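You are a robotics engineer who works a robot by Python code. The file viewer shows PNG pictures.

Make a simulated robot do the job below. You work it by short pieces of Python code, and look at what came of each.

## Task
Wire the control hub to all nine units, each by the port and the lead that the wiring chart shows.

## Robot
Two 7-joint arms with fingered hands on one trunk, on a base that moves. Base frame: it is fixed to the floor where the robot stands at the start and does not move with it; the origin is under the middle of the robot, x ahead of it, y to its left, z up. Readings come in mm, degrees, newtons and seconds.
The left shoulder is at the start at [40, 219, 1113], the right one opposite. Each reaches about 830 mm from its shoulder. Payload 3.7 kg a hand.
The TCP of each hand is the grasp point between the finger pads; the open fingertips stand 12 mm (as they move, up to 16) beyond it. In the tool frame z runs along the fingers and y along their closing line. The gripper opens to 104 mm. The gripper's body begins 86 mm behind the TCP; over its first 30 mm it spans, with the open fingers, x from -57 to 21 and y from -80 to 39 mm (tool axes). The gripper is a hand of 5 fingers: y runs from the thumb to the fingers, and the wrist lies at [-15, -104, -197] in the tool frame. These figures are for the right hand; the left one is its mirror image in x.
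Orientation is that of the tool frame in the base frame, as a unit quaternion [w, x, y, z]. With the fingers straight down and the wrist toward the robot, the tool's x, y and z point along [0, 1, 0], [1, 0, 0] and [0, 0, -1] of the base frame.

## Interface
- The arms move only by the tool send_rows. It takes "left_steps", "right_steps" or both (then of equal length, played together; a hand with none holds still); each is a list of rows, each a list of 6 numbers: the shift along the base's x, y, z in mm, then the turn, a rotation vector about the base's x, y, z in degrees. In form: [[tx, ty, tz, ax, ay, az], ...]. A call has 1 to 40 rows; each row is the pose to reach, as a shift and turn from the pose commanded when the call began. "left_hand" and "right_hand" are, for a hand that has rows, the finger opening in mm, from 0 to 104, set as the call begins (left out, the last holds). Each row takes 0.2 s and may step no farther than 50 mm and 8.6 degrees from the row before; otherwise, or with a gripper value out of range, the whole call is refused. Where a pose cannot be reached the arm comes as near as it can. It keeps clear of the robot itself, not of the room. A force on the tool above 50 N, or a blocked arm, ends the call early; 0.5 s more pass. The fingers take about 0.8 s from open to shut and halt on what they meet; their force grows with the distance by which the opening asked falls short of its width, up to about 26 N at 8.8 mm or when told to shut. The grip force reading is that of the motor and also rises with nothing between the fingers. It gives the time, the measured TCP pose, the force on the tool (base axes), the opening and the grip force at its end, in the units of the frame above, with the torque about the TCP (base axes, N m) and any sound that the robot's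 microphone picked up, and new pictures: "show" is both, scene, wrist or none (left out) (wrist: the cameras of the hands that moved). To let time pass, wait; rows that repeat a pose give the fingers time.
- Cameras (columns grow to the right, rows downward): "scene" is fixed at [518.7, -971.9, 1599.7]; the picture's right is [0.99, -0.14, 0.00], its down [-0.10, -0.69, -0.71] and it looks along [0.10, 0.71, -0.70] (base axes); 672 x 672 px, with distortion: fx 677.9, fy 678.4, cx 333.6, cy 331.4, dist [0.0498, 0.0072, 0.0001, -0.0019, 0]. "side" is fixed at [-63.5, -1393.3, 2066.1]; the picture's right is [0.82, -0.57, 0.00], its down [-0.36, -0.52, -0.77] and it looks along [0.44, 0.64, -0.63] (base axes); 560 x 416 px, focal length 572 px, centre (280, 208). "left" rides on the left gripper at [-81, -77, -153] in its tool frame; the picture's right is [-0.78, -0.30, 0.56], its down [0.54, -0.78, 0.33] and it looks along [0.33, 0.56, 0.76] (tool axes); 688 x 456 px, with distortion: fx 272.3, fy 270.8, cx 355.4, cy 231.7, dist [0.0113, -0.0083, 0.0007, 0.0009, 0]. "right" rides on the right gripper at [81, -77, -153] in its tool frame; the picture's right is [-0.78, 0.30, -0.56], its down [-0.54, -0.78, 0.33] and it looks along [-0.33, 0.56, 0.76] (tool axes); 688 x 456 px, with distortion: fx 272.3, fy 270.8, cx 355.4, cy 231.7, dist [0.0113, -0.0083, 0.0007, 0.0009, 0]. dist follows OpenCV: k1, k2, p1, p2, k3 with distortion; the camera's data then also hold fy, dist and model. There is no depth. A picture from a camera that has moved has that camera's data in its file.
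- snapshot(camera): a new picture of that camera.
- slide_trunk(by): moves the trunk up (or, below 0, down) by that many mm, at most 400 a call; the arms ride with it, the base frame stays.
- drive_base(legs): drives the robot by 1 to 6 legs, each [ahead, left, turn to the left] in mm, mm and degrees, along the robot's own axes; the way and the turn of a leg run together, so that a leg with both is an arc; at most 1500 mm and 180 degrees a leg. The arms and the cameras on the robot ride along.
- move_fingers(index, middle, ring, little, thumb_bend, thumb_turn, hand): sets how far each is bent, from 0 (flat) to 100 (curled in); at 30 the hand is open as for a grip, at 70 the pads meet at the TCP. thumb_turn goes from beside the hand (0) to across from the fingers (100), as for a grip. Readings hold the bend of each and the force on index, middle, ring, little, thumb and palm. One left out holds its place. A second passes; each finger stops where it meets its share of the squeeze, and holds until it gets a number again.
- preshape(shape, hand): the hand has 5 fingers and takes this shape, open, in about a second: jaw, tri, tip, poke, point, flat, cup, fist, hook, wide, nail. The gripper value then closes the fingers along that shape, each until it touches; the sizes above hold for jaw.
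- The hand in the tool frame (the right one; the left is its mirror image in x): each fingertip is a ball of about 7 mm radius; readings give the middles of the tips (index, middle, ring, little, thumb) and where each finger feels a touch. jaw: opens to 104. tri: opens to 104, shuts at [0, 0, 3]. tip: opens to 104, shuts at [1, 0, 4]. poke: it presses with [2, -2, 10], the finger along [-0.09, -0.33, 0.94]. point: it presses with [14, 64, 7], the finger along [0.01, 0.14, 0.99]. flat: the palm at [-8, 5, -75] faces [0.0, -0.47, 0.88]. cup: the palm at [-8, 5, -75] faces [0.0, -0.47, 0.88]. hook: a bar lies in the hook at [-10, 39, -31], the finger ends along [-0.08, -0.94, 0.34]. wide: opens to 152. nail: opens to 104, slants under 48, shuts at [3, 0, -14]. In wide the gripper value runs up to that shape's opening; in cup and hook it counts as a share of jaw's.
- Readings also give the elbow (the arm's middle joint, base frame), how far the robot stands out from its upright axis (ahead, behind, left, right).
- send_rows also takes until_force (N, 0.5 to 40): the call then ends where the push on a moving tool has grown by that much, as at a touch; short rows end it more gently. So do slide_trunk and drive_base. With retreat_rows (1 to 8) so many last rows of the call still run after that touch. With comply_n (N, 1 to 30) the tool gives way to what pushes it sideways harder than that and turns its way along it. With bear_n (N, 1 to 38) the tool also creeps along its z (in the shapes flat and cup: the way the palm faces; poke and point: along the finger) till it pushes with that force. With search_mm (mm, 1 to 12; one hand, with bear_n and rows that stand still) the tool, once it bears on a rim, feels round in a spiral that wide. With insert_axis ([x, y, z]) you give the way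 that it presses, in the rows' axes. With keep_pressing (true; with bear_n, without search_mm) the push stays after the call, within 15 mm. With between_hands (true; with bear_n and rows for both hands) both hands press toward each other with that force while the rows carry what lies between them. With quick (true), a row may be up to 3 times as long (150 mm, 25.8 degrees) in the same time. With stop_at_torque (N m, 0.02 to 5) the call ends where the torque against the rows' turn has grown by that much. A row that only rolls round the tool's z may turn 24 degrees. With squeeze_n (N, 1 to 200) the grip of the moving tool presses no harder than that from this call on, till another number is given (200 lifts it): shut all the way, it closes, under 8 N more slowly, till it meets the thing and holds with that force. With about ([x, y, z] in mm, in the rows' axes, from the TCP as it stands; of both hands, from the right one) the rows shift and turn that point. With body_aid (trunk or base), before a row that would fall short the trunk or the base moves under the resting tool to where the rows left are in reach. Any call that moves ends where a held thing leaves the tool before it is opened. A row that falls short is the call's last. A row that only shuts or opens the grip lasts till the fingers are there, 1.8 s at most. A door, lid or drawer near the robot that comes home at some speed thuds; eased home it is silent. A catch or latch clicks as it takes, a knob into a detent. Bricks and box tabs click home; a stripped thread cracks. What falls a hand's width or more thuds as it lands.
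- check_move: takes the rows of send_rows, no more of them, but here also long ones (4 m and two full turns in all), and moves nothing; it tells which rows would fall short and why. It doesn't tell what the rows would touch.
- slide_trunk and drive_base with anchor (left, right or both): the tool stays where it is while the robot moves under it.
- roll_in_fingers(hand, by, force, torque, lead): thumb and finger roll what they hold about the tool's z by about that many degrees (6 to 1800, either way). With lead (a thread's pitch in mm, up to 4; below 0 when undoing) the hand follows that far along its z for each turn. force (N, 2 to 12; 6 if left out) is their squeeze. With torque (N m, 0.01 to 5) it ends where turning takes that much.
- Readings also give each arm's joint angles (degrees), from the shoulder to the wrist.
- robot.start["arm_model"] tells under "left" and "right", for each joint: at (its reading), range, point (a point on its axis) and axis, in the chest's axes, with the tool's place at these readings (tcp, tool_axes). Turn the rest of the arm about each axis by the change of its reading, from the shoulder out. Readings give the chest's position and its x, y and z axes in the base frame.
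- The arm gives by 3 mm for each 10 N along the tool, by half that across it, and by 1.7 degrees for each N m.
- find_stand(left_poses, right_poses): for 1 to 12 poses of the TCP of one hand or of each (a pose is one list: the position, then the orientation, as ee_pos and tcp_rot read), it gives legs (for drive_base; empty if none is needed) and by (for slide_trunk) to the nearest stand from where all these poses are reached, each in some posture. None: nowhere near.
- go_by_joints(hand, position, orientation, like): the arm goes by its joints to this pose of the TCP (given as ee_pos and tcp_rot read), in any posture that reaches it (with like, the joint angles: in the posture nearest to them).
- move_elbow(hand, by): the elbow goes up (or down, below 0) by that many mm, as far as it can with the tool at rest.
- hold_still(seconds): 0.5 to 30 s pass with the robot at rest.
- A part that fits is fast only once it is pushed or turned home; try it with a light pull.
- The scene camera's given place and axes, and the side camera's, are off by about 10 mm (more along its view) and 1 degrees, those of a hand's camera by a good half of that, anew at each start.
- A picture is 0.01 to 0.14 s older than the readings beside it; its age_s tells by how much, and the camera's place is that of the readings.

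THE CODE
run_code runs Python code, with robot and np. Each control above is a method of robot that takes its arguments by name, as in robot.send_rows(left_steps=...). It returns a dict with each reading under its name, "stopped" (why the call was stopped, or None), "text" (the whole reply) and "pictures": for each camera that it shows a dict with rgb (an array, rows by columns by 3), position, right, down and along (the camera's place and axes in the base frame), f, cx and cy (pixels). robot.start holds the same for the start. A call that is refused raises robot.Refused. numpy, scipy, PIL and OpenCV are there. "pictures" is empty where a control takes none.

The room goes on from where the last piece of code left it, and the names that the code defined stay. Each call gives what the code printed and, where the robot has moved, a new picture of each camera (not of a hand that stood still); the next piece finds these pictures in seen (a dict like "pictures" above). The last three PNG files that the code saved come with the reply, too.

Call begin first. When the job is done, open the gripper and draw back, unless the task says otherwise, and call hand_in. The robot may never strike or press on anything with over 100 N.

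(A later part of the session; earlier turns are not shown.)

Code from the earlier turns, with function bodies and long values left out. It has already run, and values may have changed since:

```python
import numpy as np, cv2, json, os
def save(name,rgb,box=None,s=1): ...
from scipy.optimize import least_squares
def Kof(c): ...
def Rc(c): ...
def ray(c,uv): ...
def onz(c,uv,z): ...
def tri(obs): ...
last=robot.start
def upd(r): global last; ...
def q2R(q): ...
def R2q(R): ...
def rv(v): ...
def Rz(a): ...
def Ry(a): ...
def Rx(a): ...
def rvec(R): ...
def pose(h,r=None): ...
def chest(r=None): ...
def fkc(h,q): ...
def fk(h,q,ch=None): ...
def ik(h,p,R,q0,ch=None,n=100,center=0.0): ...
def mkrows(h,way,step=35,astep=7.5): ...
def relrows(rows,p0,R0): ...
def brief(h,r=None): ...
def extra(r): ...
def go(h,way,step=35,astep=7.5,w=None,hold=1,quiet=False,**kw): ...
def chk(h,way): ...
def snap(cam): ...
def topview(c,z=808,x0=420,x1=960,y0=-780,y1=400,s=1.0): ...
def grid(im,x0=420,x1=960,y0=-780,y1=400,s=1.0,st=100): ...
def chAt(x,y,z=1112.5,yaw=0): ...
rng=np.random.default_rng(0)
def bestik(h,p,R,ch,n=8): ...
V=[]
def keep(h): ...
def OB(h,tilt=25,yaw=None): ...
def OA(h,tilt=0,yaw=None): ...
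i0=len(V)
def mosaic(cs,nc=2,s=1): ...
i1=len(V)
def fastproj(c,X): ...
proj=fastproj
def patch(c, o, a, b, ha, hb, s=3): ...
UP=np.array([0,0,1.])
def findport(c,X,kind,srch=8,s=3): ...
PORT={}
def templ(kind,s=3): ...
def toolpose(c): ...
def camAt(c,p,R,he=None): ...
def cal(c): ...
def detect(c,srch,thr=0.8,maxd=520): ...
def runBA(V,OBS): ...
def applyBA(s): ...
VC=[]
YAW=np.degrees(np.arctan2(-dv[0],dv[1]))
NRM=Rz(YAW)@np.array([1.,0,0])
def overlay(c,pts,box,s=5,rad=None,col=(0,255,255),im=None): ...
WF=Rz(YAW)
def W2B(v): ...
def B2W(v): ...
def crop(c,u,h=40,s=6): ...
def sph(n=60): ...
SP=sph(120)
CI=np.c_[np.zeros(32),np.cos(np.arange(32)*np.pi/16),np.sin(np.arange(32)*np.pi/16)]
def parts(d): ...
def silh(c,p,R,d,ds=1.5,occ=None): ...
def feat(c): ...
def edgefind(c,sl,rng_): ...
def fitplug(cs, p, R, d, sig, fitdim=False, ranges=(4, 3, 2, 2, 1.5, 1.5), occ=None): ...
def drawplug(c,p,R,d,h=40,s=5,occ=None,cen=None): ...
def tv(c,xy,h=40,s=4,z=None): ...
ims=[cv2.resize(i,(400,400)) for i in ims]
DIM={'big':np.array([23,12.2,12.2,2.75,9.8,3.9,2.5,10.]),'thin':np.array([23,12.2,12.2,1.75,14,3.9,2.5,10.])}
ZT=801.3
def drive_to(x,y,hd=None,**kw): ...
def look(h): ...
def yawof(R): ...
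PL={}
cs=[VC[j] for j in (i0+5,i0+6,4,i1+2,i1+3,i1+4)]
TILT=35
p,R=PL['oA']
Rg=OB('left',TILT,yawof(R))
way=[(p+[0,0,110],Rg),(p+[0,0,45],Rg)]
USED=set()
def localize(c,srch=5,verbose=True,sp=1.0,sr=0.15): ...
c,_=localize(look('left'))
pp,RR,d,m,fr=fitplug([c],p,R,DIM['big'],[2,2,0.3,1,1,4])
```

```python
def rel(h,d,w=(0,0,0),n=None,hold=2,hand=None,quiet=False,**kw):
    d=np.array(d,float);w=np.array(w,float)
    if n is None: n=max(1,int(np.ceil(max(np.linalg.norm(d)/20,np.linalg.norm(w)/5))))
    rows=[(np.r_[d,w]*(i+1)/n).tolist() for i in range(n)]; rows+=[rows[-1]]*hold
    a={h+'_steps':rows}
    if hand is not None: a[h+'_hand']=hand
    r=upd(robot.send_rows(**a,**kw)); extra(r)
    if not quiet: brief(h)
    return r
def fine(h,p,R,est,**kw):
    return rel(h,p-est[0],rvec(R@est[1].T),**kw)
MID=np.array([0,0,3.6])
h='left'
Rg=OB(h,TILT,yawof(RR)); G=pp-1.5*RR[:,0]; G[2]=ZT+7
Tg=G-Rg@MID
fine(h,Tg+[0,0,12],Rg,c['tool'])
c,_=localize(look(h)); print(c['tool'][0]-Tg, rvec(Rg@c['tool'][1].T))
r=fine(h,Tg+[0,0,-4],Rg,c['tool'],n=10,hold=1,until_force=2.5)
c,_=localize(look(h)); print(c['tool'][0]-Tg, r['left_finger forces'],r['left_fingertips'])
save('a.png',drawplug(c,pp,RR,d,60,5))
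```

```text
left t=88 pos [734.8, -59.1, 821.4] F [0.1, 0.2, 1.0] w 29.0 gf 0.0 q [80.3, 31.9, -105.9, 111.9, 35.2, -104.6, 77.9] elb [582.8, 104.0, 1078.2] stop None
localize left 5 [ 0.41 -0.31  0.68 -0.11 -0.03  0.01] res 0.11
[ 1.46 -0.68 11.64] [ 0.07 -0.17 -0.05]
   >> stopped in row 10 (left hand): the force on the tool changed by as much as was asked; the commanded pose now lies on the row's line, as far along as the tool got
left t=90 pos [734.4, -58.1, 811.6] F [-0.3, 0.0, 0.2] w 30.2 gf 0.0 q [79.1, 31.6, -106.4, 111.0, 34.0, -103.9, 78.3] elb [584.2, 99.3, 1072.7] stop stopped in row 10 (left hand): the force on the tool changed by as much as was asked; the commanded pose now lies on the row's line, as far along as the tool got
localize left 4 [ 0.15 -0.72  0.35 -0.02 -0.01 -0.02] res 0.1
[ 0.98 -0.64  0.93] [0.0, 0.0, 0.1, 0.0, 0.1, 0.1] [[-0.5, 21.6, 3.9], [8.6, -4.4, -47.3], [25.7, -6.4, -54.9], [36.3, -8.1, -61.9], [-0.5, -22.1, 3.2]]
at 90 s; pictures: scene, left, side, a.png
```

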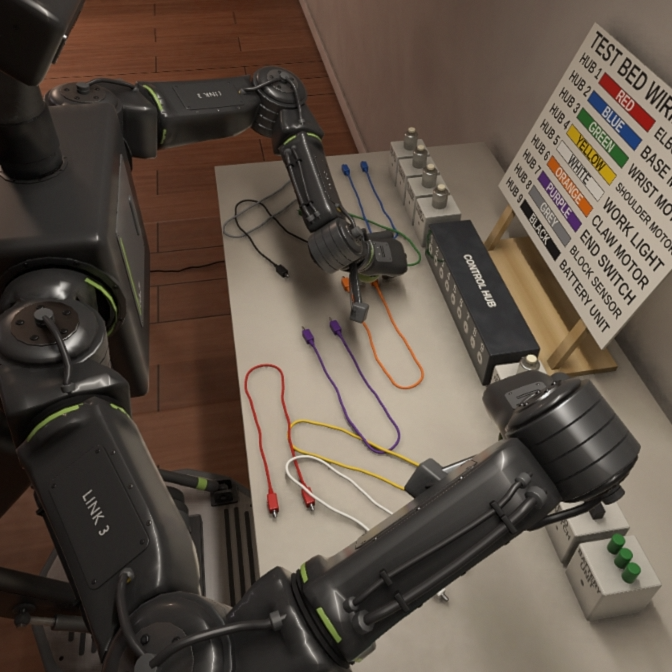

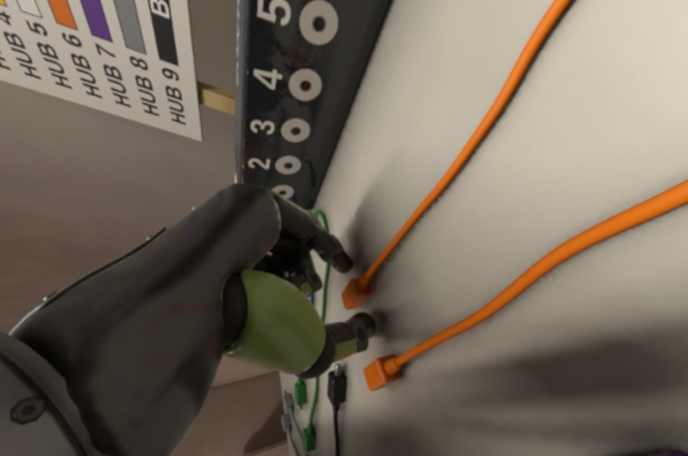

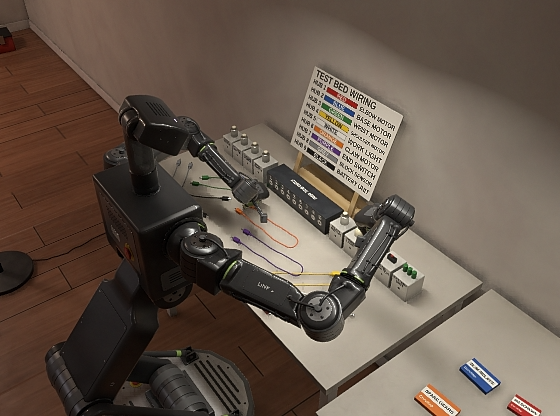

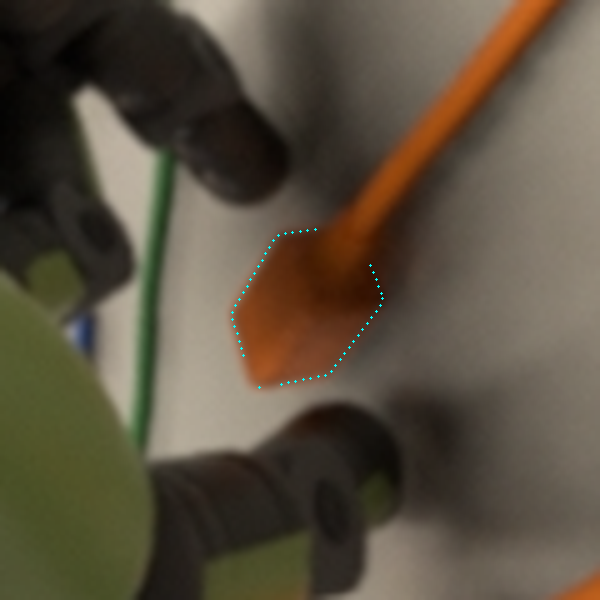

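```python
r=rel(h,[0,0,0],n=1,hold=3,hand=0,squeeze_n=6); print(r['left_finger forces'],r['left_fingertips'])
ca=look(h)
r=rel(h,[0,0,0],n=1,hold=3,hand=0,squeeze_n=20); print(r['left_finger forces'],r['left_fingertips'])
cb=look(h)
r=rel(h,[0,0,50],n=6); print(r['left_finger forces'],r['left_fingertips'])
cc=look(h)
pin_=cb['tool'][1].T@(pp-cb['tool'][0]); Rin=cb['tool'][1].T@RR; print(pin_)
save('a.png',np.hstack([drawplug(k,k['tool'][0]+k['tool'][1]@pin_,k['tool'][1]@Rin,d,45,5) for k in(ca,cb,cc)]))
```

```text
>> left_touch: [[-1.1, 8.1, 6.9], -, -, -, [-0.1, -8.0, 2.9]]
left t=92 pos [734.5, -57.5, 812.1] F [-0.2, 0.0, 0.9] w 8.2 gf 2.9 q [79.1, 31.6, -106.4, 111.0, 34.0, -104.0, 78.3] elb [584.2, 99.3, 1072.7] stop None
[4.6, 0.0, 0.0, 0.1, 3.2, 0.1] [[-1.2, 10.6, 4.4], [8.5, -2.7, -52.6], [24.4, -6.9, -59.8], [35.7, -6.9, -66.9], [0.2, -14.4, 2.8]]
   >> left_touch: [[-0.1, 6.8, 4.4], -, -, -, [-0.1, -6.7, 3.7]]
left t=93 pos [734.7, -57.5, 812.0] F [0.4, 0.0, 1.8] w 8.3 gf 9.3 q [79.1, 31.6, -106.4, 111.0, 33.9, -104.0, 78.3] elb [584.2, 99.3, 1072.7] stop None
[9.4, 0.0, 0.0, 0.1, 8.2, 0.0] [[-0.4, 9.8, 3.8], [7.7, -2.1, -57.8], [25.3, -5.2, -65.3], [37.1, -5.2, -69.8], [0.6, -13.1, 2.4]]
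   >> left_touch: [[-1.2, 6.6, 3.9], -, -, -, [0.6, -7.2, 2.8]]
left t=95 pos [733.8, -58.0, 863.1] F [0.1, 0.4, -0.5] w 8.3 gf 8.7 q [83.4, 33.3, -101.9, 115.3, 38.6, -108.3, 75.2] elb [581.7, 110.3, 1095.0] stop None
[8.0, 0.0, 0.0, 0.1, 8.0, 0.0] [[-0.4, 9.8, 3.8], [8.6, -1.6, -59.5], [25.9, -3.8, -66.4], [37.1, -5.2, -69.8], [1.0, -11.8, 3.0]]
[-0.14 -1.03  6.13]
at 95 s; pictures: scene, left, side, a.png
```

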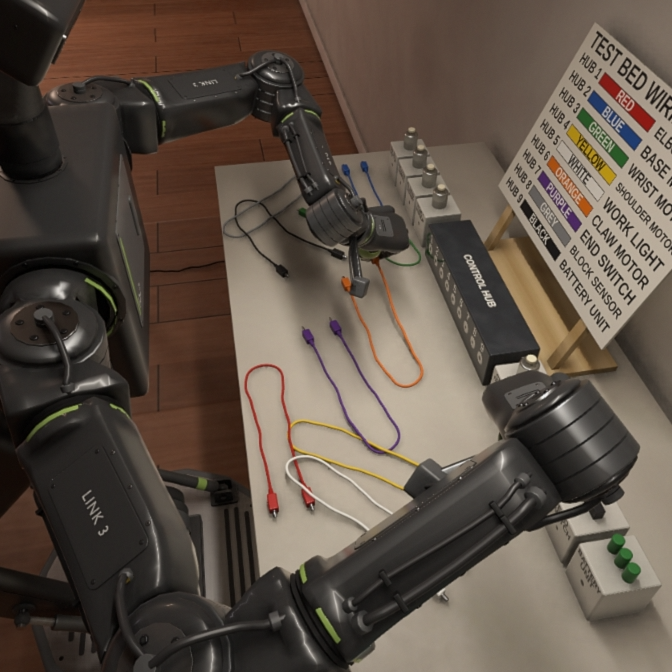

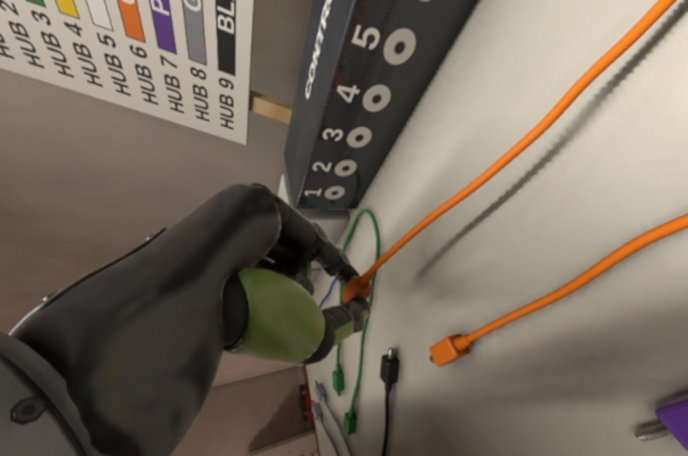

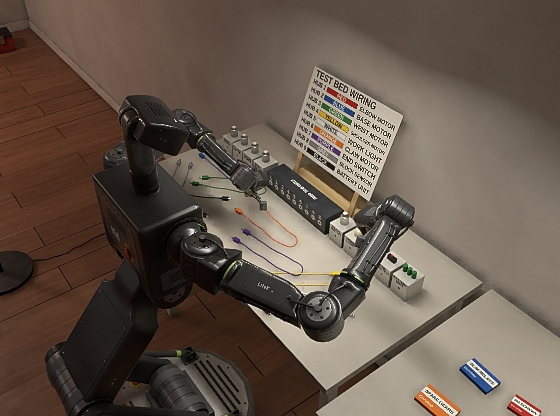

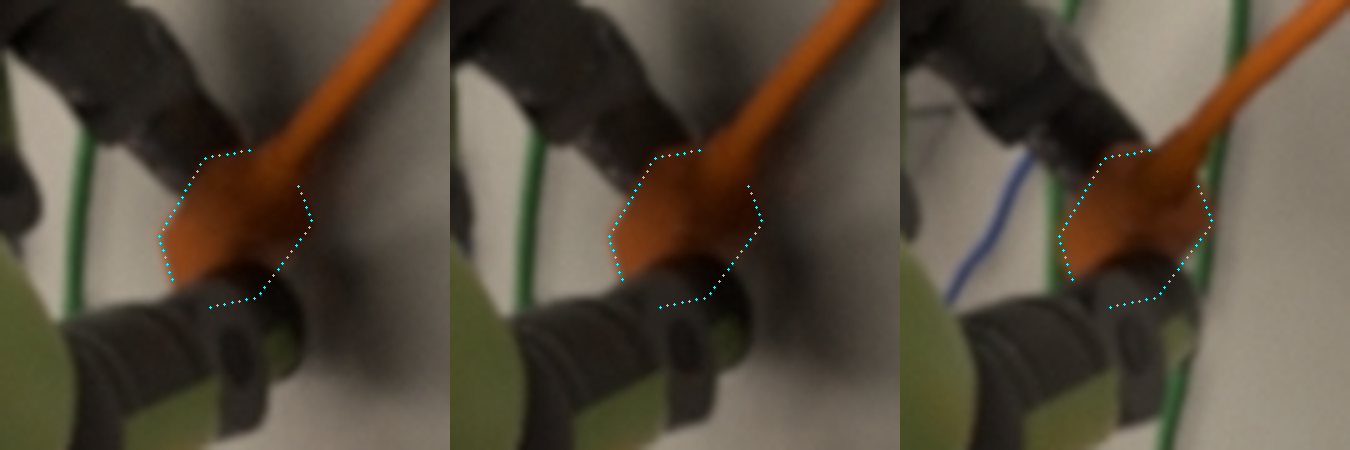

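```python
def tipof(d): return np.array([d[0]/2+d[4],0,0])
def toolfor(port,gap,pin_,Rin,d,roll=0):
    # tool pose that puts the pin tip 'gap' mm before the port, pin along the normal
    Rp=WF@Rx(roll); pc=PORT[port]-NRM*gap-Rp@tipof(d)
    Rt=Rp@Rin.T; return pc-Rt@pin_,Rt
d=DIM['big']
Rin=OB(h,TILT,0).T; pin_=np.array([-0.1,-0.3,6.0])
T,Rt=toolfor('claw',25,pin_,Rin,d)
way=[((720,-120,900),OB(h,TILT,70)),((740,-280,900),OB(h,TILT,20)),(T+[-15,0,30],Rt),(T,Rt)]
chk(h,way)
r=go(h,way,step=25,astep=6,hold=2)
wayr=[(W2B([760,-540,960]),OB('right',30,35)),(W2B([770,-530,885]),OB('right',33,45))]
chk('right',wayr)
```

```text
every row is in reach
left fingertips at the last pose, as now bent (base frame): [[810.0, -384.0, 837.0], [781.0, -373.0, 893.0], [791.0, -370.0, 910.0], [798.0, -369.0, 919.0], [810.0, -362.0, 838.0]]
   >> left_touch: [[-2.4, 6.6, 3.9], -, -, -, [-3.0, -6.9, 2.9]]
left t=100 pos [807.0, -373.3, 839.0] F [-0.1, -0.2, -1.0] w 8.5 gf 8.8 q [88.3, 10.6, -110.9, 90.6, 43.7, -30.7, 9.8] elb [626.8, -6.5, 1117.4] stop None
every row is in reach
right fingertips at the last pose, as now bent (base frame): [[779.0, -489.0, 882.0], [777.0, -516.0, 929.0], [786.0, -512.0, 945.0], [791.0, -508.0, 957.0], [800.0, -511.0, 882.0]]
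at 100 s; pictures: scene, left, side
```

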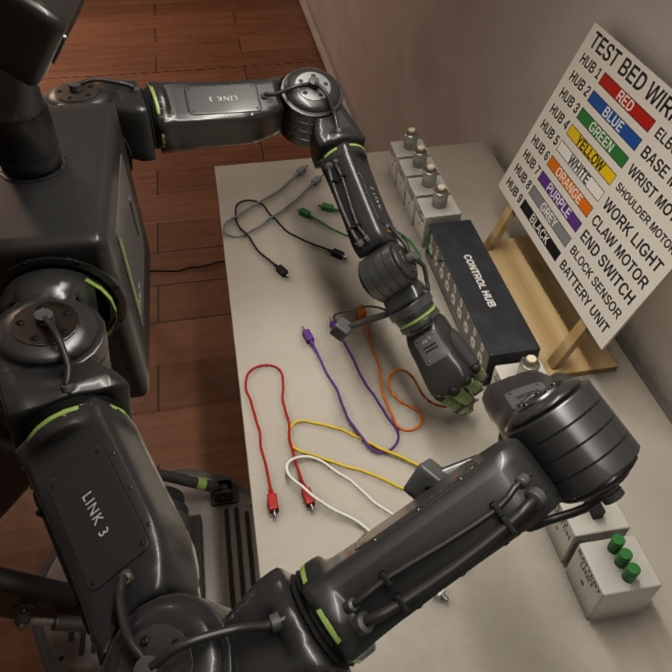

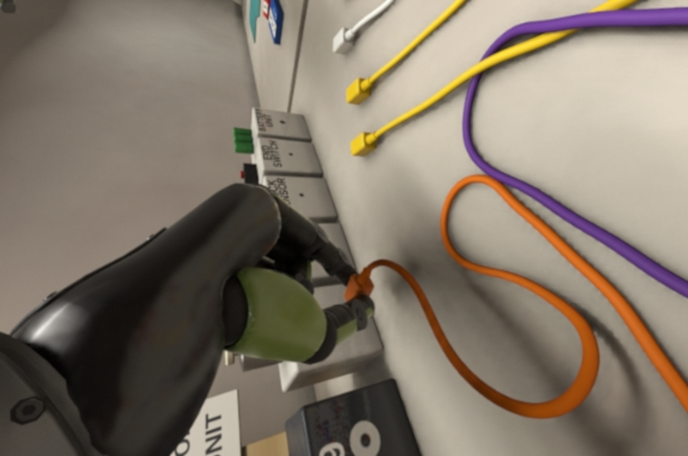

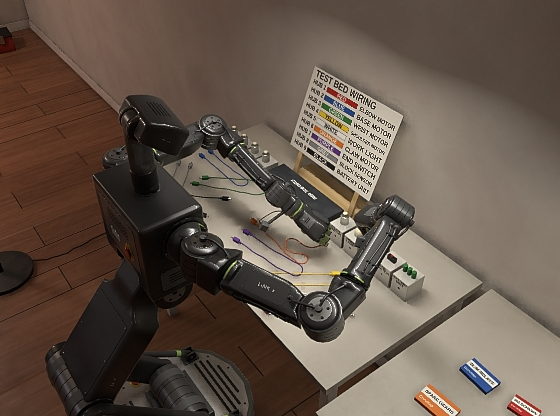

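```python
HMASK={}
m=np.zeros((456,688),np.uint8); cv2.fillPoly(m,[np.array([(318,300),(335,250),(380,205),(440,160),(490,160),(688,260),(688,456),(500,456),(470,375),(380,385),(320,345)])],1); HMASK['right']=m
m=np.zeros((456,688),np.uint8); cv2.fillPoly(m,[np.array([(385,300),(365,255),(320,210),(260,170),(210,175),(0,310),(0,456),(200,456),(240,370),(320,380),(385,345)])],1); HMASK['left']=m
HDIST={k:cv2.distanceTransform(1-v,cv2.DIST_L2,3) for k,v in HMASK.items()}
def handpts(h,p,R):
    A=np.array([[0,0,0],[0,25,-20],[-20,30,-50],[-45,25,-55],[0,-35,-40],[-15,-20,-100],[-15,-60,-150],[-15,-104,-197],[81,-77,-153]],float)
    if h=='left': A[:,0]*=-1
    return A@R.T+p
def findobs(h,target,other=None,wside=1.0,N=6000,nmax=790):
    sg=1 if h=='right' else -1; best=[]; tw=B2W(target); c0=dict(V[-1] if h=='left' else V[i0]); c0.pop('ft',None)
    op=None if other is None else handpts(*other)
    for i in range(N):
        psi=sg*rng.uniform(-30,60); t=rng.uniform(0,55); p=W2B([rng.uniform(680,nmax),tw[1]-sg*rng.uniform(60,300),rng.uniform(865,1000)])
        R=OB(h,t,psi); hp=handpts(h,p,R)
        if hp[:,2].min()<865 or B2W(hp)[:,0].max()>820: continue
        if op is not None and np.linalg.norm(hp[:,None]-op[None],axis=2).min()<95: continue
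        c=camAt(c0,p,R); v=target-c['position']; dist=np.linalg.norm(v)
        if v@c['along']<50: continue
        u=proj(c,target)
        if not(40<u[0]<648 and 40<u[1]<416) or HDIST[h][int(u[1]),int(u[0])]<25: continue
        vw=B2W(v)/dist
        best.append((dist/300+wside*(abs(vw[0])+0.8*abs(vw[2])),psi,t,B2W(p),dist,vw,u))
    best.sort(key=lambda a:a[0]); return best
b=findobs('right',PORT['claw']-NRM*30,('left',*pose('left')))
for x in b[:6]: print(x)
```

```text
(np.float64(1.5840978658004314), 58.39419236975998, 51.04386561237541, array([ 786.23, -515.93,  940.55]), np.float64(319.0286235570693), array([ 0.18,  0.89, -0.42]), array([280. , 275.7]))
(np.float64(1.6445647939549786), 59.26367020975144, 54.25285270479328, array([ 774.48, -520.66,  954.68]), np.float64(328.9042496848702), array([ 0.21,  0.88, -0.43]), array([260.84, 279.79]))
(np.float64(1.7140053121130858), 55.920128532480845, 49.28643265631616, array([ 776.19, -507.42,  963.02]), np.float64(325.71260847797123), array([ 0.23,  0.84, -0.5 ]), array([261.47, 278.38]))
(np.float64(1.7896462804606905), 57.28259139006977, 38.02721263587577, array([ 777.01, -504.78,  971.47]), np.float64(336.3953942755205), array([ 0.19,  0.78, -0.6 ]), array([277.77, 292.93]))
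(np.float64(1.79054075864218), 52.84234825739635, 54.64705555469552, array([ 752.41, -558.56,  941.83]), np.float64(363.8547613289063), array([ 0.3 ,  0.89, -0.35]), array([285.16, 281.9 ]))
(np.float64(1.7946747776236132), 59.50066338434908, 49.74488604482731, array([ 739.91, -516.93,  957.55]), np.float64(339.2236626769512), array([ 0.3 ,  0.84, -0.46]), array([259.42, 315.87]))
at 100 s; pictures: none, as the robot has not moved
```

```python
wayr=[(W2B([780,-520,945]),OB('right',50,55))]
rr=chk('right',wayr)
if 'every row' in rr['text']:
    r=go('right',wayr,hold=3)
    cr,_=localize(look('right')); cl,_=localize(look('left'))
    p,R=cl['tool']; pw,Rw=p+R@pin_,R@Rin
    save('a.png',np.hstack([drawplug(cr,pw,Rw,d,60,6),drawplug(cl,pw,Rw,d,60,6)]))
```

```text
every row is in reach
right fingertips at the last pose, as now bent (base frame): [[787.0, -480.0, 942.0], [783.0, -518.0, 982.0], [787.0, -516.0, 1000.0], [790.0, -515.0, 1013.0], [812.0, -498.0, 943.0]]
   >> left_touch: [[-0.6, 6.1, 4.1], -, -, -, [-1.1, -6.4, 2.6]]
right t=105 pos [796.8, -490.8, 943.7] F [0.1, -0.1, -0.2] w 16.4 gf 0.0 q [63.7, 55.3, -57.3, 77.6, 131.4, -85.2, -142.5] elb [515.4, -738.3, 1054.9] stop None
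localize right 5 [ 0.28  0.3   0.63  0.05 -0.03  0.  ] res 0.13
localize left 4 [ 0.24 -0.12  0.75  0.04 -0.01 -0.03] res 0.1
at 105 s; pictures: scene, right, side, a.png
```

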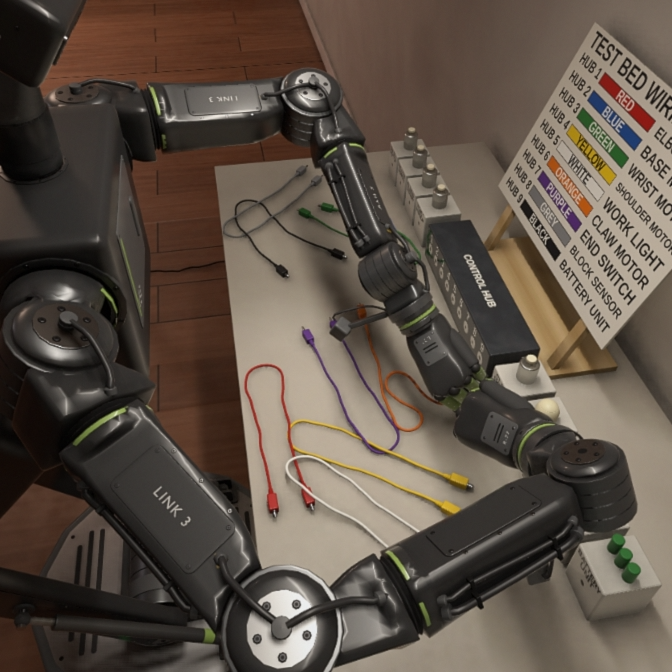

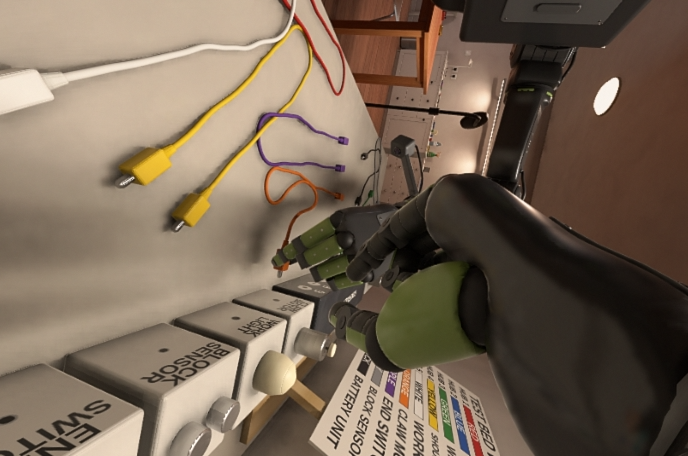

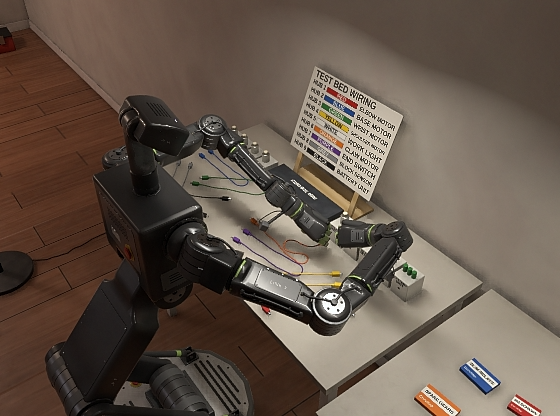

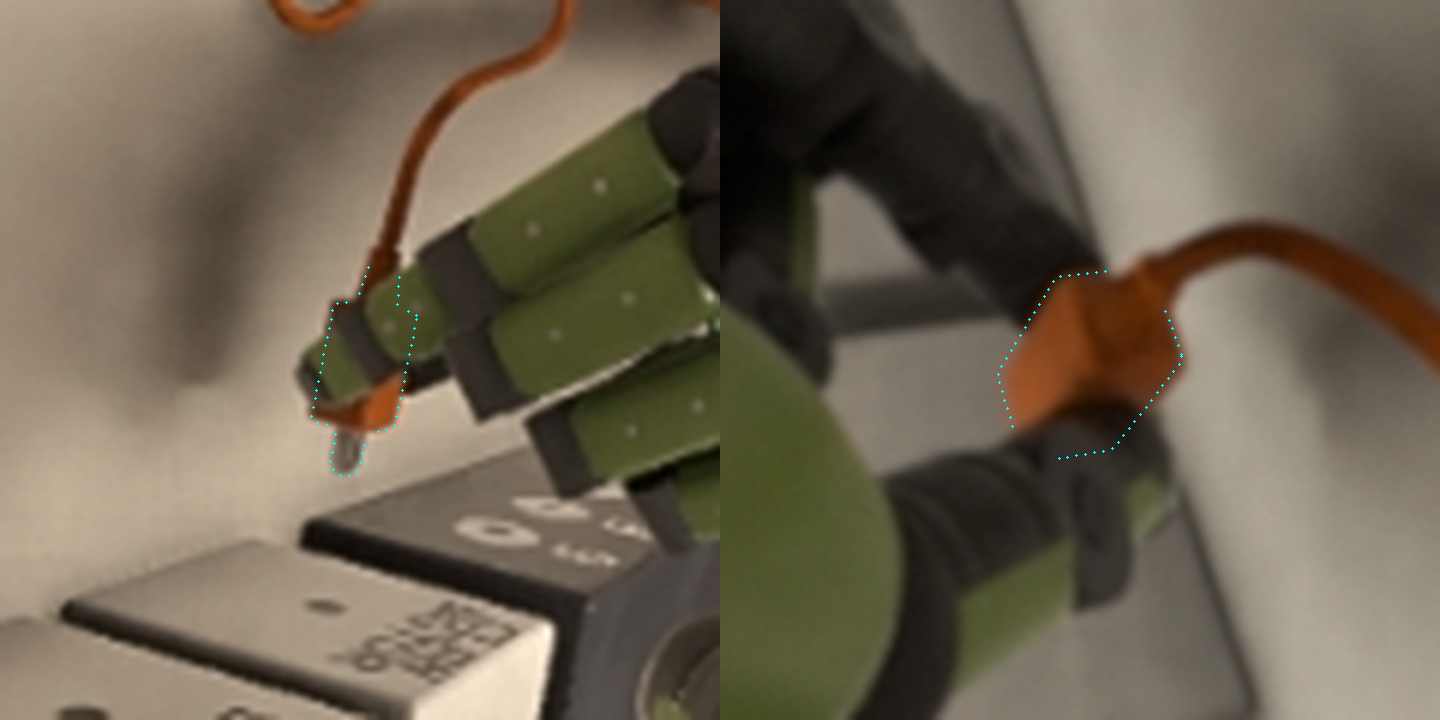

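```python
def occmask(c,h):
    p,R=c['tool']; th=np.array(last[h+'_fingertips'][4]); m=np.zeros(c['rgb'].shape[:2],np.uint8)
    for X,rad in [(th,8.3),(th+[0,-5,-7],9),(th+[0,-10,-15],10),(th+[0,-14,-24],11)]:
        Y=p+R@X; u=proj(c,Y); cv2.circle(m,(int(round(u[0])),int(round(u[1]))),int(round(rad*c['f']/((Y-c['position'])@c['along']))),1,-1)
    return m
def inhand(c,h,pin_,Rin,d,sig=(0.7,1,0.7,3,6,4)):
    p,R=c['tool']; oc=occmask(c,h)
    pw,Rw,_,m,fr=fitplug([c],p+R@pin_,R@Rin,d,sig,ranges=(3,2,2,1.5,1.5),occ=[oc])
    print('inhand',R.T@(pw-p),'turn',rvec(Rin.T@R.T@Rw),'tip shift',Rin.T@(R.T@(pw+Rw@tipof(d)-p)-(pin_+Rin@tipof(d))),'fit',round(m,2),round(fr,2))
    return R.T@(pw-p),R.T@Rw,drawplug(c,pw,Rw,d,30,7,oc)
def tiperr(c,port,pin_,Rin,d):
    p,R=c['tool']; e=B2W(p+R@(pin_+Rin@tipof(d))-PORT[port]); a=rvec(WF.T@R@Rin)
    print('tip-port (n,l,z)',e,'turn',a); return e
a,b,im=inhand(cl,h,pin_,Rin,d)
tiperr(cl,'claw',pin_,Rin,d)
fine(h,*toolfor('claw',5,pin_,Rin,d),cl['tool'],n=4)
cl,_=localize(look(h)); tiperr(cl,'claw',pin_,Rin,d)
fine(h,*toolfor('claw',2,pin_,Rin,d),cl['tool'],n=2)
cl,_=localize(look(h)); tiperr(cl,'claw',pin_,Rin,d)
ims=[]
for i in range(9):
    r=rel(h,NRM*1.5,n=1,hold=3,quiet=True); F=B2W(r[h+'_mean force']) if h+'_mean force' in r else B2W(r[h+'_force'])
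    cl,_=localize(look(h),verbose=False); e=tiperr(cl,'claw',pin_,Rin,d); print('   F',F,r[h+'_finger forces'])
    if np.linalg.norm(F)>7: break
cr,_=localize(look('right')); p,R=cl['tool']
save('a.png',np.hstack([drawplug(cr,p+R@pin_,R@Rin,d,50,7),drawplug(cl,p+R@pin_,R@Rin,d,50,7)]))
```

```text
inhand [-0.44 -0.77  5.98] turn [ 5.08 -0.88  1.06] tip shift [-0.3   0.85  0.17] fit 0.2 0.89
tip-port (n,l,z) [-25.25   0.41  -2.11] turn [-0.    0.13  0.08]
   >> left_touch: [[-1.5, 5.9, 3.7], -, -, -, [-1.0, -7.2, 3.2]]
left t=108 pos [828.6, -374.7, 841.1] F [0.4, -0.1, -0.8] w 8.5 gf 9.0 q [90.1, 8.9, -112.6, 85.5, 49.7, -27.0, 5.6] elb [628.0, -18.5, 1125.9] stop None
localize left 4 [ 0.08  0.47  0.18  0.04 -0.    0.01] res 0.16
tip-port (n,l,z) [-3.64 -1.17 -0.13] turn [-0.    0.    0.11]
   >> left_touch: [[-1.2, 6.1, 4.7], -, -, -, [-1.7, -7.0, 3.2]]
left t=109 pos [830.8, -373.8, 843.2] F [0.0, -0.6, 0.7] w 8.5 gf 9.2 q [90.3, 9.1, -112.8, 85.5, 49.9, -26.3, 4.9] elb [629.5, -17.1, 1127.5] stop None
localize left 4 [ 0.44  0.18 -0.24 -0.03  0.    0.02] res 0.22
tip-port (n,l,z) [-1.74 -0.59  1.29] turn [-0.06 -0.37 -0.4 ]
   >> left_touch: [[-0.7, 6.2, 3.6], -, -, -, [0.0, -7.2, 2.9]]
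tip-port (n,l,z) [-0.56  0.31  0.52] turn [-0.08 -0.41 -0.41]
   F [0.48 0.27 0.03] [8.9, 0.0, 0.0, 0.0, 8.9, 0.1]
   >> left_touch: [[-0.7, 5.5, 3.6], -, -, -, [0.0, -7.7, 2.6]]
tip-port (n,l,z) [1.41 0.4  0.95] turn [-0.07 -0.29 -0.43]
   F [-0.7   0.4  -0.38] [8.1, 0.0, 0.0, 0.0, 8.3, 0.0]
   >> left_touch: [[-0.1, 4.7, 3.9], -, -, -, [-1.0, -8.0, 3.4]]
tip-port (n,l,z) [2.17 0.37 0.93] turn [-0.07 -0.42 -0.42]
   F [-1.76  0.38 -0.42] [8.1, 0.1, 0.0, 0.0, 8.2, 0.1]
   >> left_touch: [[-1.0, 5.9, 3.8], -, -, -, [-1.2, -7.4, 3.5]]
tip-port (n,l,z) [3.01 0.39 1.1 ] turn [-0.08 -0.39 -0.41]
   F [-1.79 -0.15 -0.21] [8.7, 0.0, 0.1, 0.1, 8.7, 0.0]
   >> left_touch: [[-0.9, 6.1, 4.0], -, -, -, [-1.0, -7.3, 3.4]]
tip-port (n,l,z) [4.03 0.06 1.95] turn [-0.08 -0.32 -0.46]
   F [-2.57 -0.21 -0.06] [17.0, 0.0, 0.1, 0.0, 16.5, 0.0]
   >> left_touch: [[-1.4, 6.1, 4.4], -, -, -, [-1.3, -7.3, 1.9]]
tip-port (n,l,z) [ 5.14 -0.45  1.77] turn [-0.13 -0.33 -0.5 ]
   F [-4.15 -0.52 -0.52] [20.4, 0.1, 0.0, 0.0, 19.7, 0.1]
   >> left_touch: [[-1.9, 5.8, 4.1], -, -, -, [-2.0, -6.7, 3.1]]
tip-port (n,l,z) [ 6.26 -0.53  1.71] turn [-0.17 -0.13 -0.5 ]
   F [-5.35 -0.4   0.57] [19.7, 0.0, 0.0, 0.0, 19.7, 0.0]
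   >> left_touch: [[-2.0, 6.2, 4.3], -, -, -, [-2.3, -6.6, 2.4]]
tip-port (n,l,z) [ 6.73 -0.53  1.75] turn [-0.17 -0.12 -0.49]
   F [-6.66  0.14  0.58] [19.7, 0.0, 0.0, 0.0, 19.9, 0.0]
   >> left_touch: [[-1.4, 6.0, 4.2], -, -, -, [-2.1, -6.9, 3.0]]
tip-port (n,l,z) [ 7.29 -0.68  1.03] turn [-0.14 -0.16 -0.51]
   F [-7.86  1.    0.98] [19.8, 0.1, 0.1, 0.1, 20.7, 0.0]
localize right 2 [-0.06  0.35  0.2  -0.   -0.    0.02] res 0.02
at 118 s; pictures: scene, left, side, a.png
```

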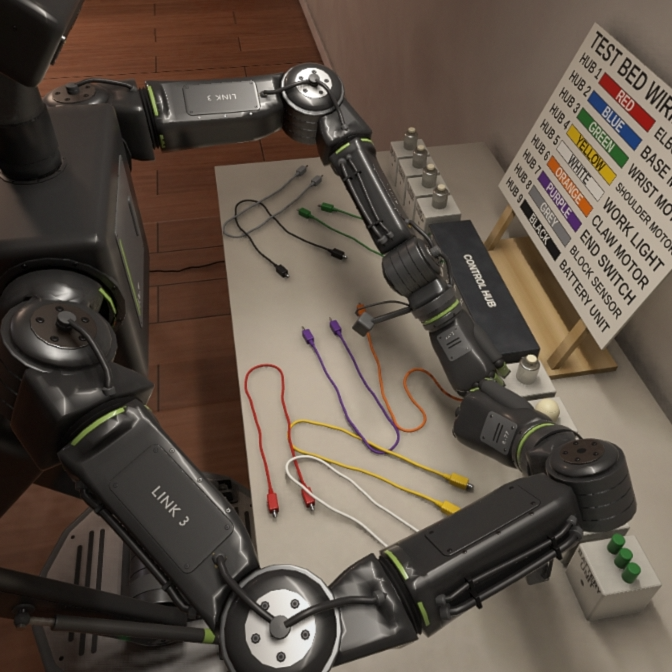

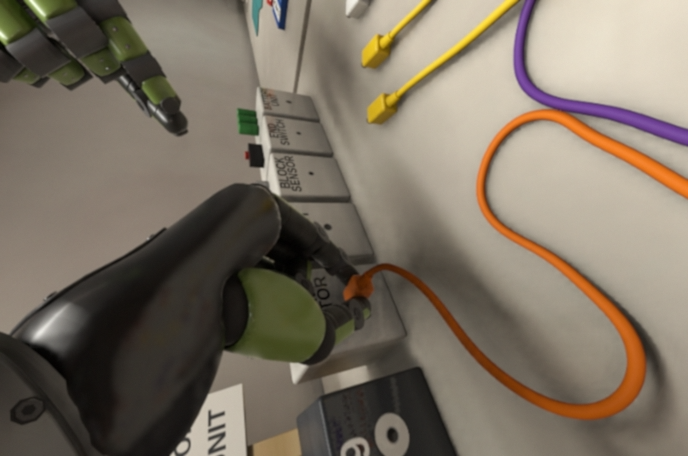

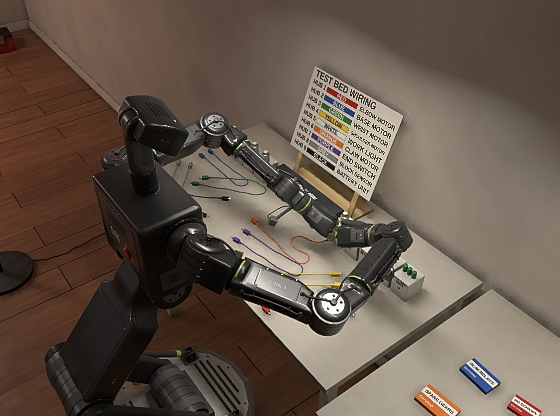

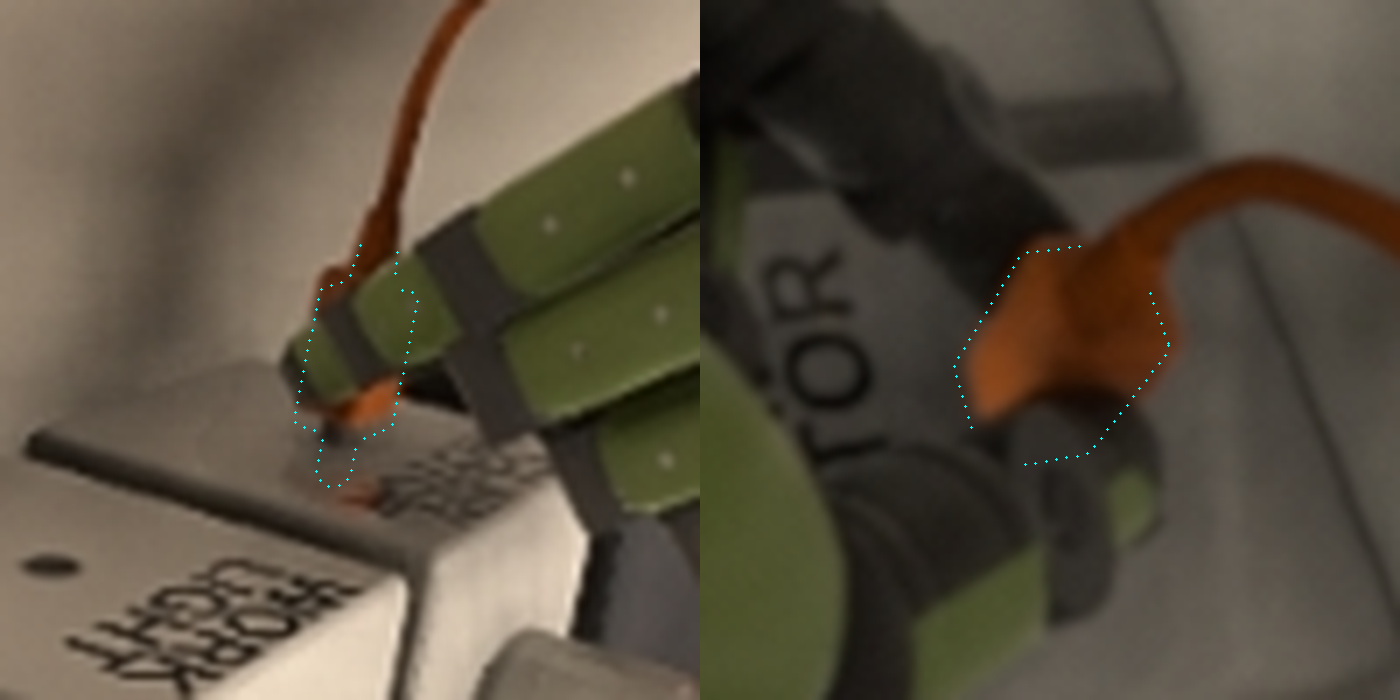

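```python
def plugnow(h,port,pin_,Rin,d):
    c,_=localize(look(h),verbose=False)
    a,b,im=inhand(c,h,pin_,Rin,d,sig=(3,1.5,1.5,4,6,4)); tiperr(c,port,a,b,d); return c,a,b,im
cl,a,b,im=plugnow(h,'claw',pin_-Rin[:,0]*2,Rin,d); ims=[im]
for i in range(5):
    r=rel(h,NRM*1.5,n=1,hold=3,quiet=True); F=B2W(r[h+'_mean force'])
    cl,a,b,im=plugnow(h,'claw',a,b,d); print('   F',F,r[h+'_finger forces']); ims.append(im)
    if np.linalg.norm(F)>13: break
cr,_=localize(look('right')); p,R=cl['tool']
save('a.png',mosaic(ims,3)); save('b.png',drawplug(cr,p+R@a,R@b,d,40,9))
```

```text
inhand [-3.04 -1.52  3.17] turn [4.77 0.07 0.97] tip shift [-2.03  1.58  0.62] fit 0.16 0.97
tip-port (n,l,z) [3.25 0.94 1.64] turn [ 4.63 -0.11  0.46]
   >> left_touch: [[-1.4, 6.8, 3.0], -, -, -, [-1.9, -6.5, 3.6]]
inhand [-3.62 -2.11  2.25] turn [-0.72  0.66  1.93] tip shift [-1.01  1.36  0.12] fit 0.17 0.97
tip-port (n,l,z) [3.12 1.92 2.02] turn [3.91 0.49 2.4 ]
   F [-9.57  1.05  1.39] [19.8, 0.0, 0.0, 0.1, 20.9, 0.0]
   >> left_touch: [[-1.6, 6.5, 4.1], -, -, -, [-2.3, -7.0, 3.1]]
   >> heard: snap
inhand [-3.81 -2.23  1.97] turn [ 0.49  0.54 -1.5 ] tip shift [-0.32 -0.41 -0.09] fit 0.16 1.0
tip-port (n,l,z) [5.95 1.69 2.19] turn [4.39 1.1  1.03]
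   F [-7.87  0.7   1.14] [19.6, 0.1, 0.0, 0.0, 20.6, 0.0]
   >> left_touch: [[-1.6, 5.9, 3.0], -, -, -, [-0.9, -7.3, 2.5]]
inhand [-3.72 -2.57  1.62] turn [ 1.49 -2.05 -0.9 ] tip shift [-0.14  0.02  1.06] fit 0.25 1.0
tip-port (n,l,z) [6.37 1.69 2.43] turn [ 5.89 -0.81  0.04]
   F [-9.65  1.57  1.03] [19.5, 0.0, 0.0, 0.0, 21.0, 0.0]
   >> left_touch: [[-2.5, 5.9, 3.8], -, -, -, [-1.6, -7.0, 2.4]]
inhand [-4.06 -2.68  1.02] turn [ 0.99  0.02 -0.39] tip shift [-0.62  0.    0.28] fit 0.23 0.95
tip-port (n,l,z) [5.95 1.66 2.59] turn [ 6.86 -0.78 -0.43]
   F [-11.46   1.26   2.32] [19.9, 0.1, 0.1, 0.0, 21.1, 0.0]
   >> left_touch: [[-2.0, 6.0, 3.1], -, -, -, [-1.4, -6.3, 2.3]]
inhand [-4.62 -3.19  0.38] turn [-0.34  0.19  0.7 ] tip shift [-0.83  0.79  0.08] fit 0.2 0.97
tip-port (n,l,z) [5.34 2.35 2.94] turn [ 6.56 -0.53  0.26]
   F [-13.75   1.53   1.57] [19.9, 0.0, 0.0, 0.1, 21.6, 0.0]
localize right 2 [ 0.04  0.14 -0.27 -0.03  0.    0.  ] res 0.05
at 122 s; pictures: scene, left, side, a.png, b.png
```

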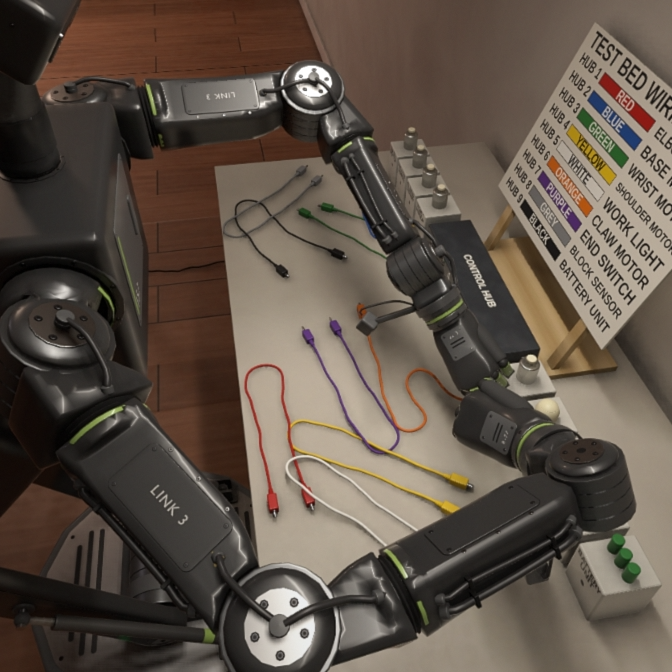

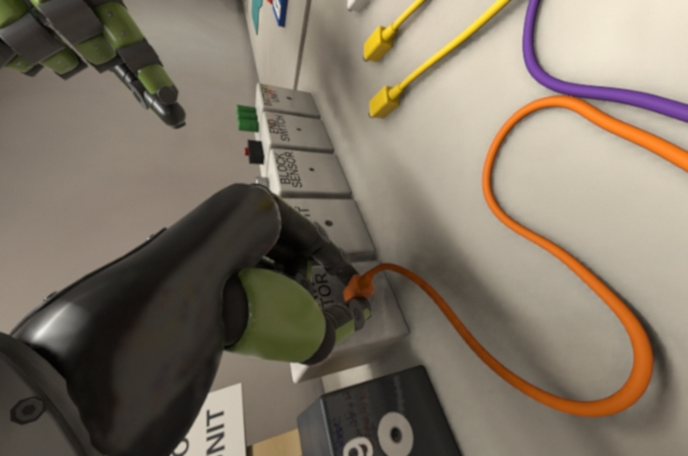

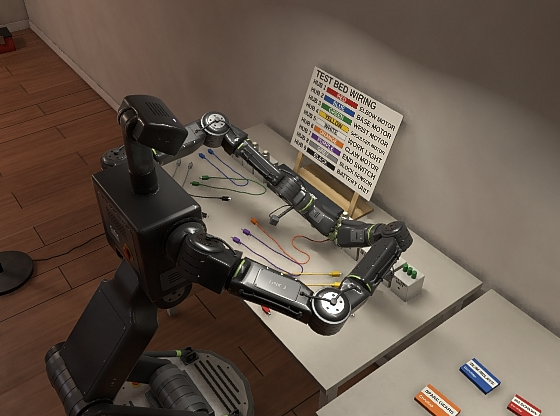

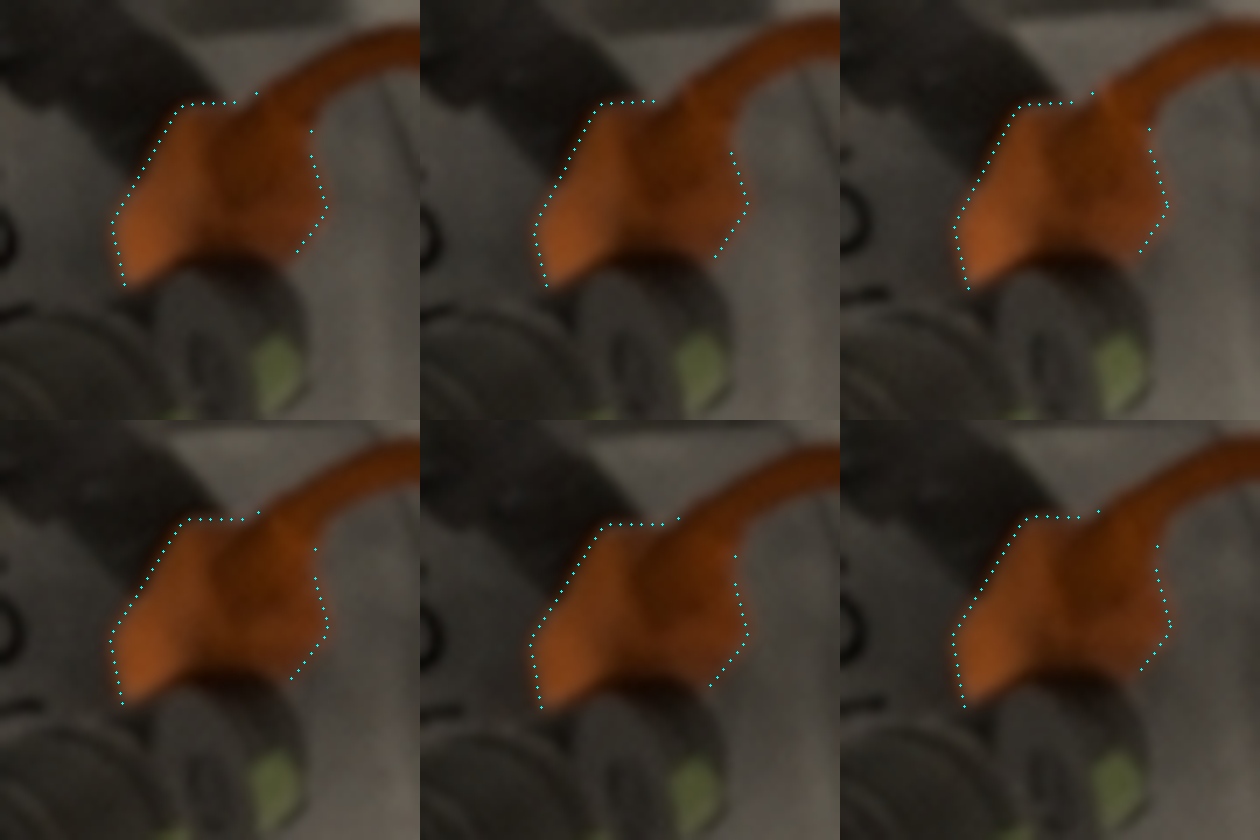

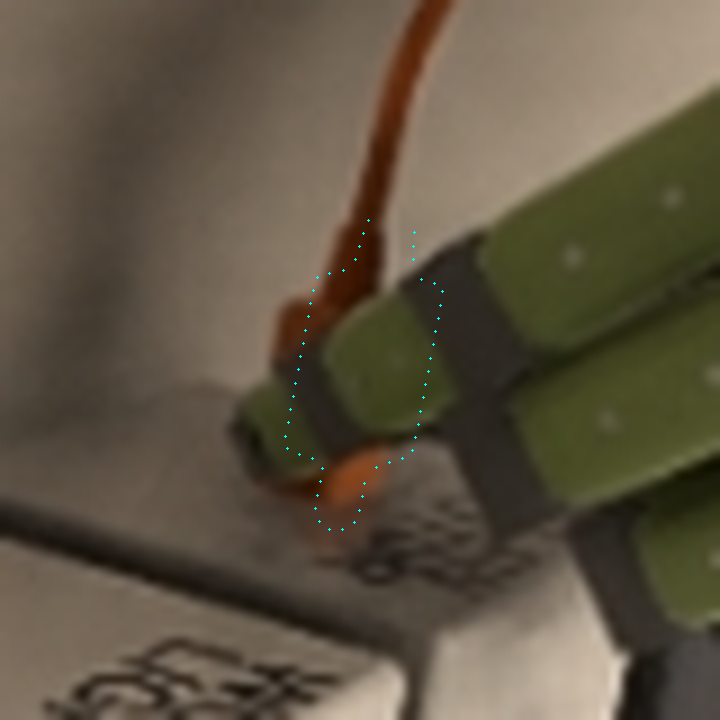

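```python
def mF(r,h): return B2W(r.get(h+'_mean force',r[h+'_force']))
r=rel(h,-NRM*5,n=2,hold=3,quiet=True); print(mF(r,h))
r=rel(h,-NRM*2,n=1,hold=3,quiet=True); print(mF(r,h))
r=rel(h,[0,0,0],n=1,hold=3,hand=22); print(mF(r,h),r[h+'_fingertips'])
r=rel(h,-NRM*12+UP*25,n=3,hold=0,quiet=True)
r=rel(h,-NRM*25+UP*25,n=2,hold=2)
def seated(port,d): return PORT[port]-NRM*(d[0]/2),WF
cl,_=localize(look(h)); cr,_=localize(look('right'))
pw,Rw,_,m,fr=fitplug([cl,cr],*seated('claw',d),d,[3,.3,.3,10,1,1]); print(B2W(pw-seated('claw',d)[0]),rvec(WF.T@Rw),m,fr)
save('a.png',np.hstack([drawplug(c,*seated('claw',d),d,35,9) for c in(cl,cr)]))
USED.add('claw')
```

```text
>> left_touch: [[-2.3, 6.7, 2.3], -, -, -, [-1.1, -6.6, 2.8]]
[-7.38  0.63  0.09]
   >> left_touch: [[-2.3, 5.5, 4.1], -, -, -, [-0.7, -6.7, 2.9]]
[-4.76 -0.93 -0.18]
left t=126 pos [844.5, -372.6, 841.8] F [0.6, 0.4, -0.3] w 20.0 gf 0.1 q [91.3, 7.6, -115.1, 81.9, 53.5, -23.1, 2.9] elb [629.1, -23.2, 1132.8] stop None
[-0.74 -0.41  0.18] [[0.1, 17.5, 4.2], [8.9, -3.8, -47.0], [25.6, -8.1, -55.0], [36.6, -8.5, -62.3], [0.2, -19.6, 3.9]]
left t=128 pos [809.4, -371.8, 893.7] F [-0.3, 0.0, -0.1] w 20.0 gf 0.2 q [96.6, 11.4, -111.1, 93.9, 52.4, -31.0, 7.6] elb [624.0, -3.0, 1164.5] stop None
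localize left 5 [-0.06 -0.87  0.34  0.02 -0.   -0.07] res 0.13
localize right 4 [-0.35  0.39  0.02  0.03  0.01 -0.05] res 0.1
[-0.09  0.19  0.19] [ 4.37  0.49 -0.87] 0.1768999601536303 0.9215686274509803
at 128 s; pictures: scene, left, side, a.png
```

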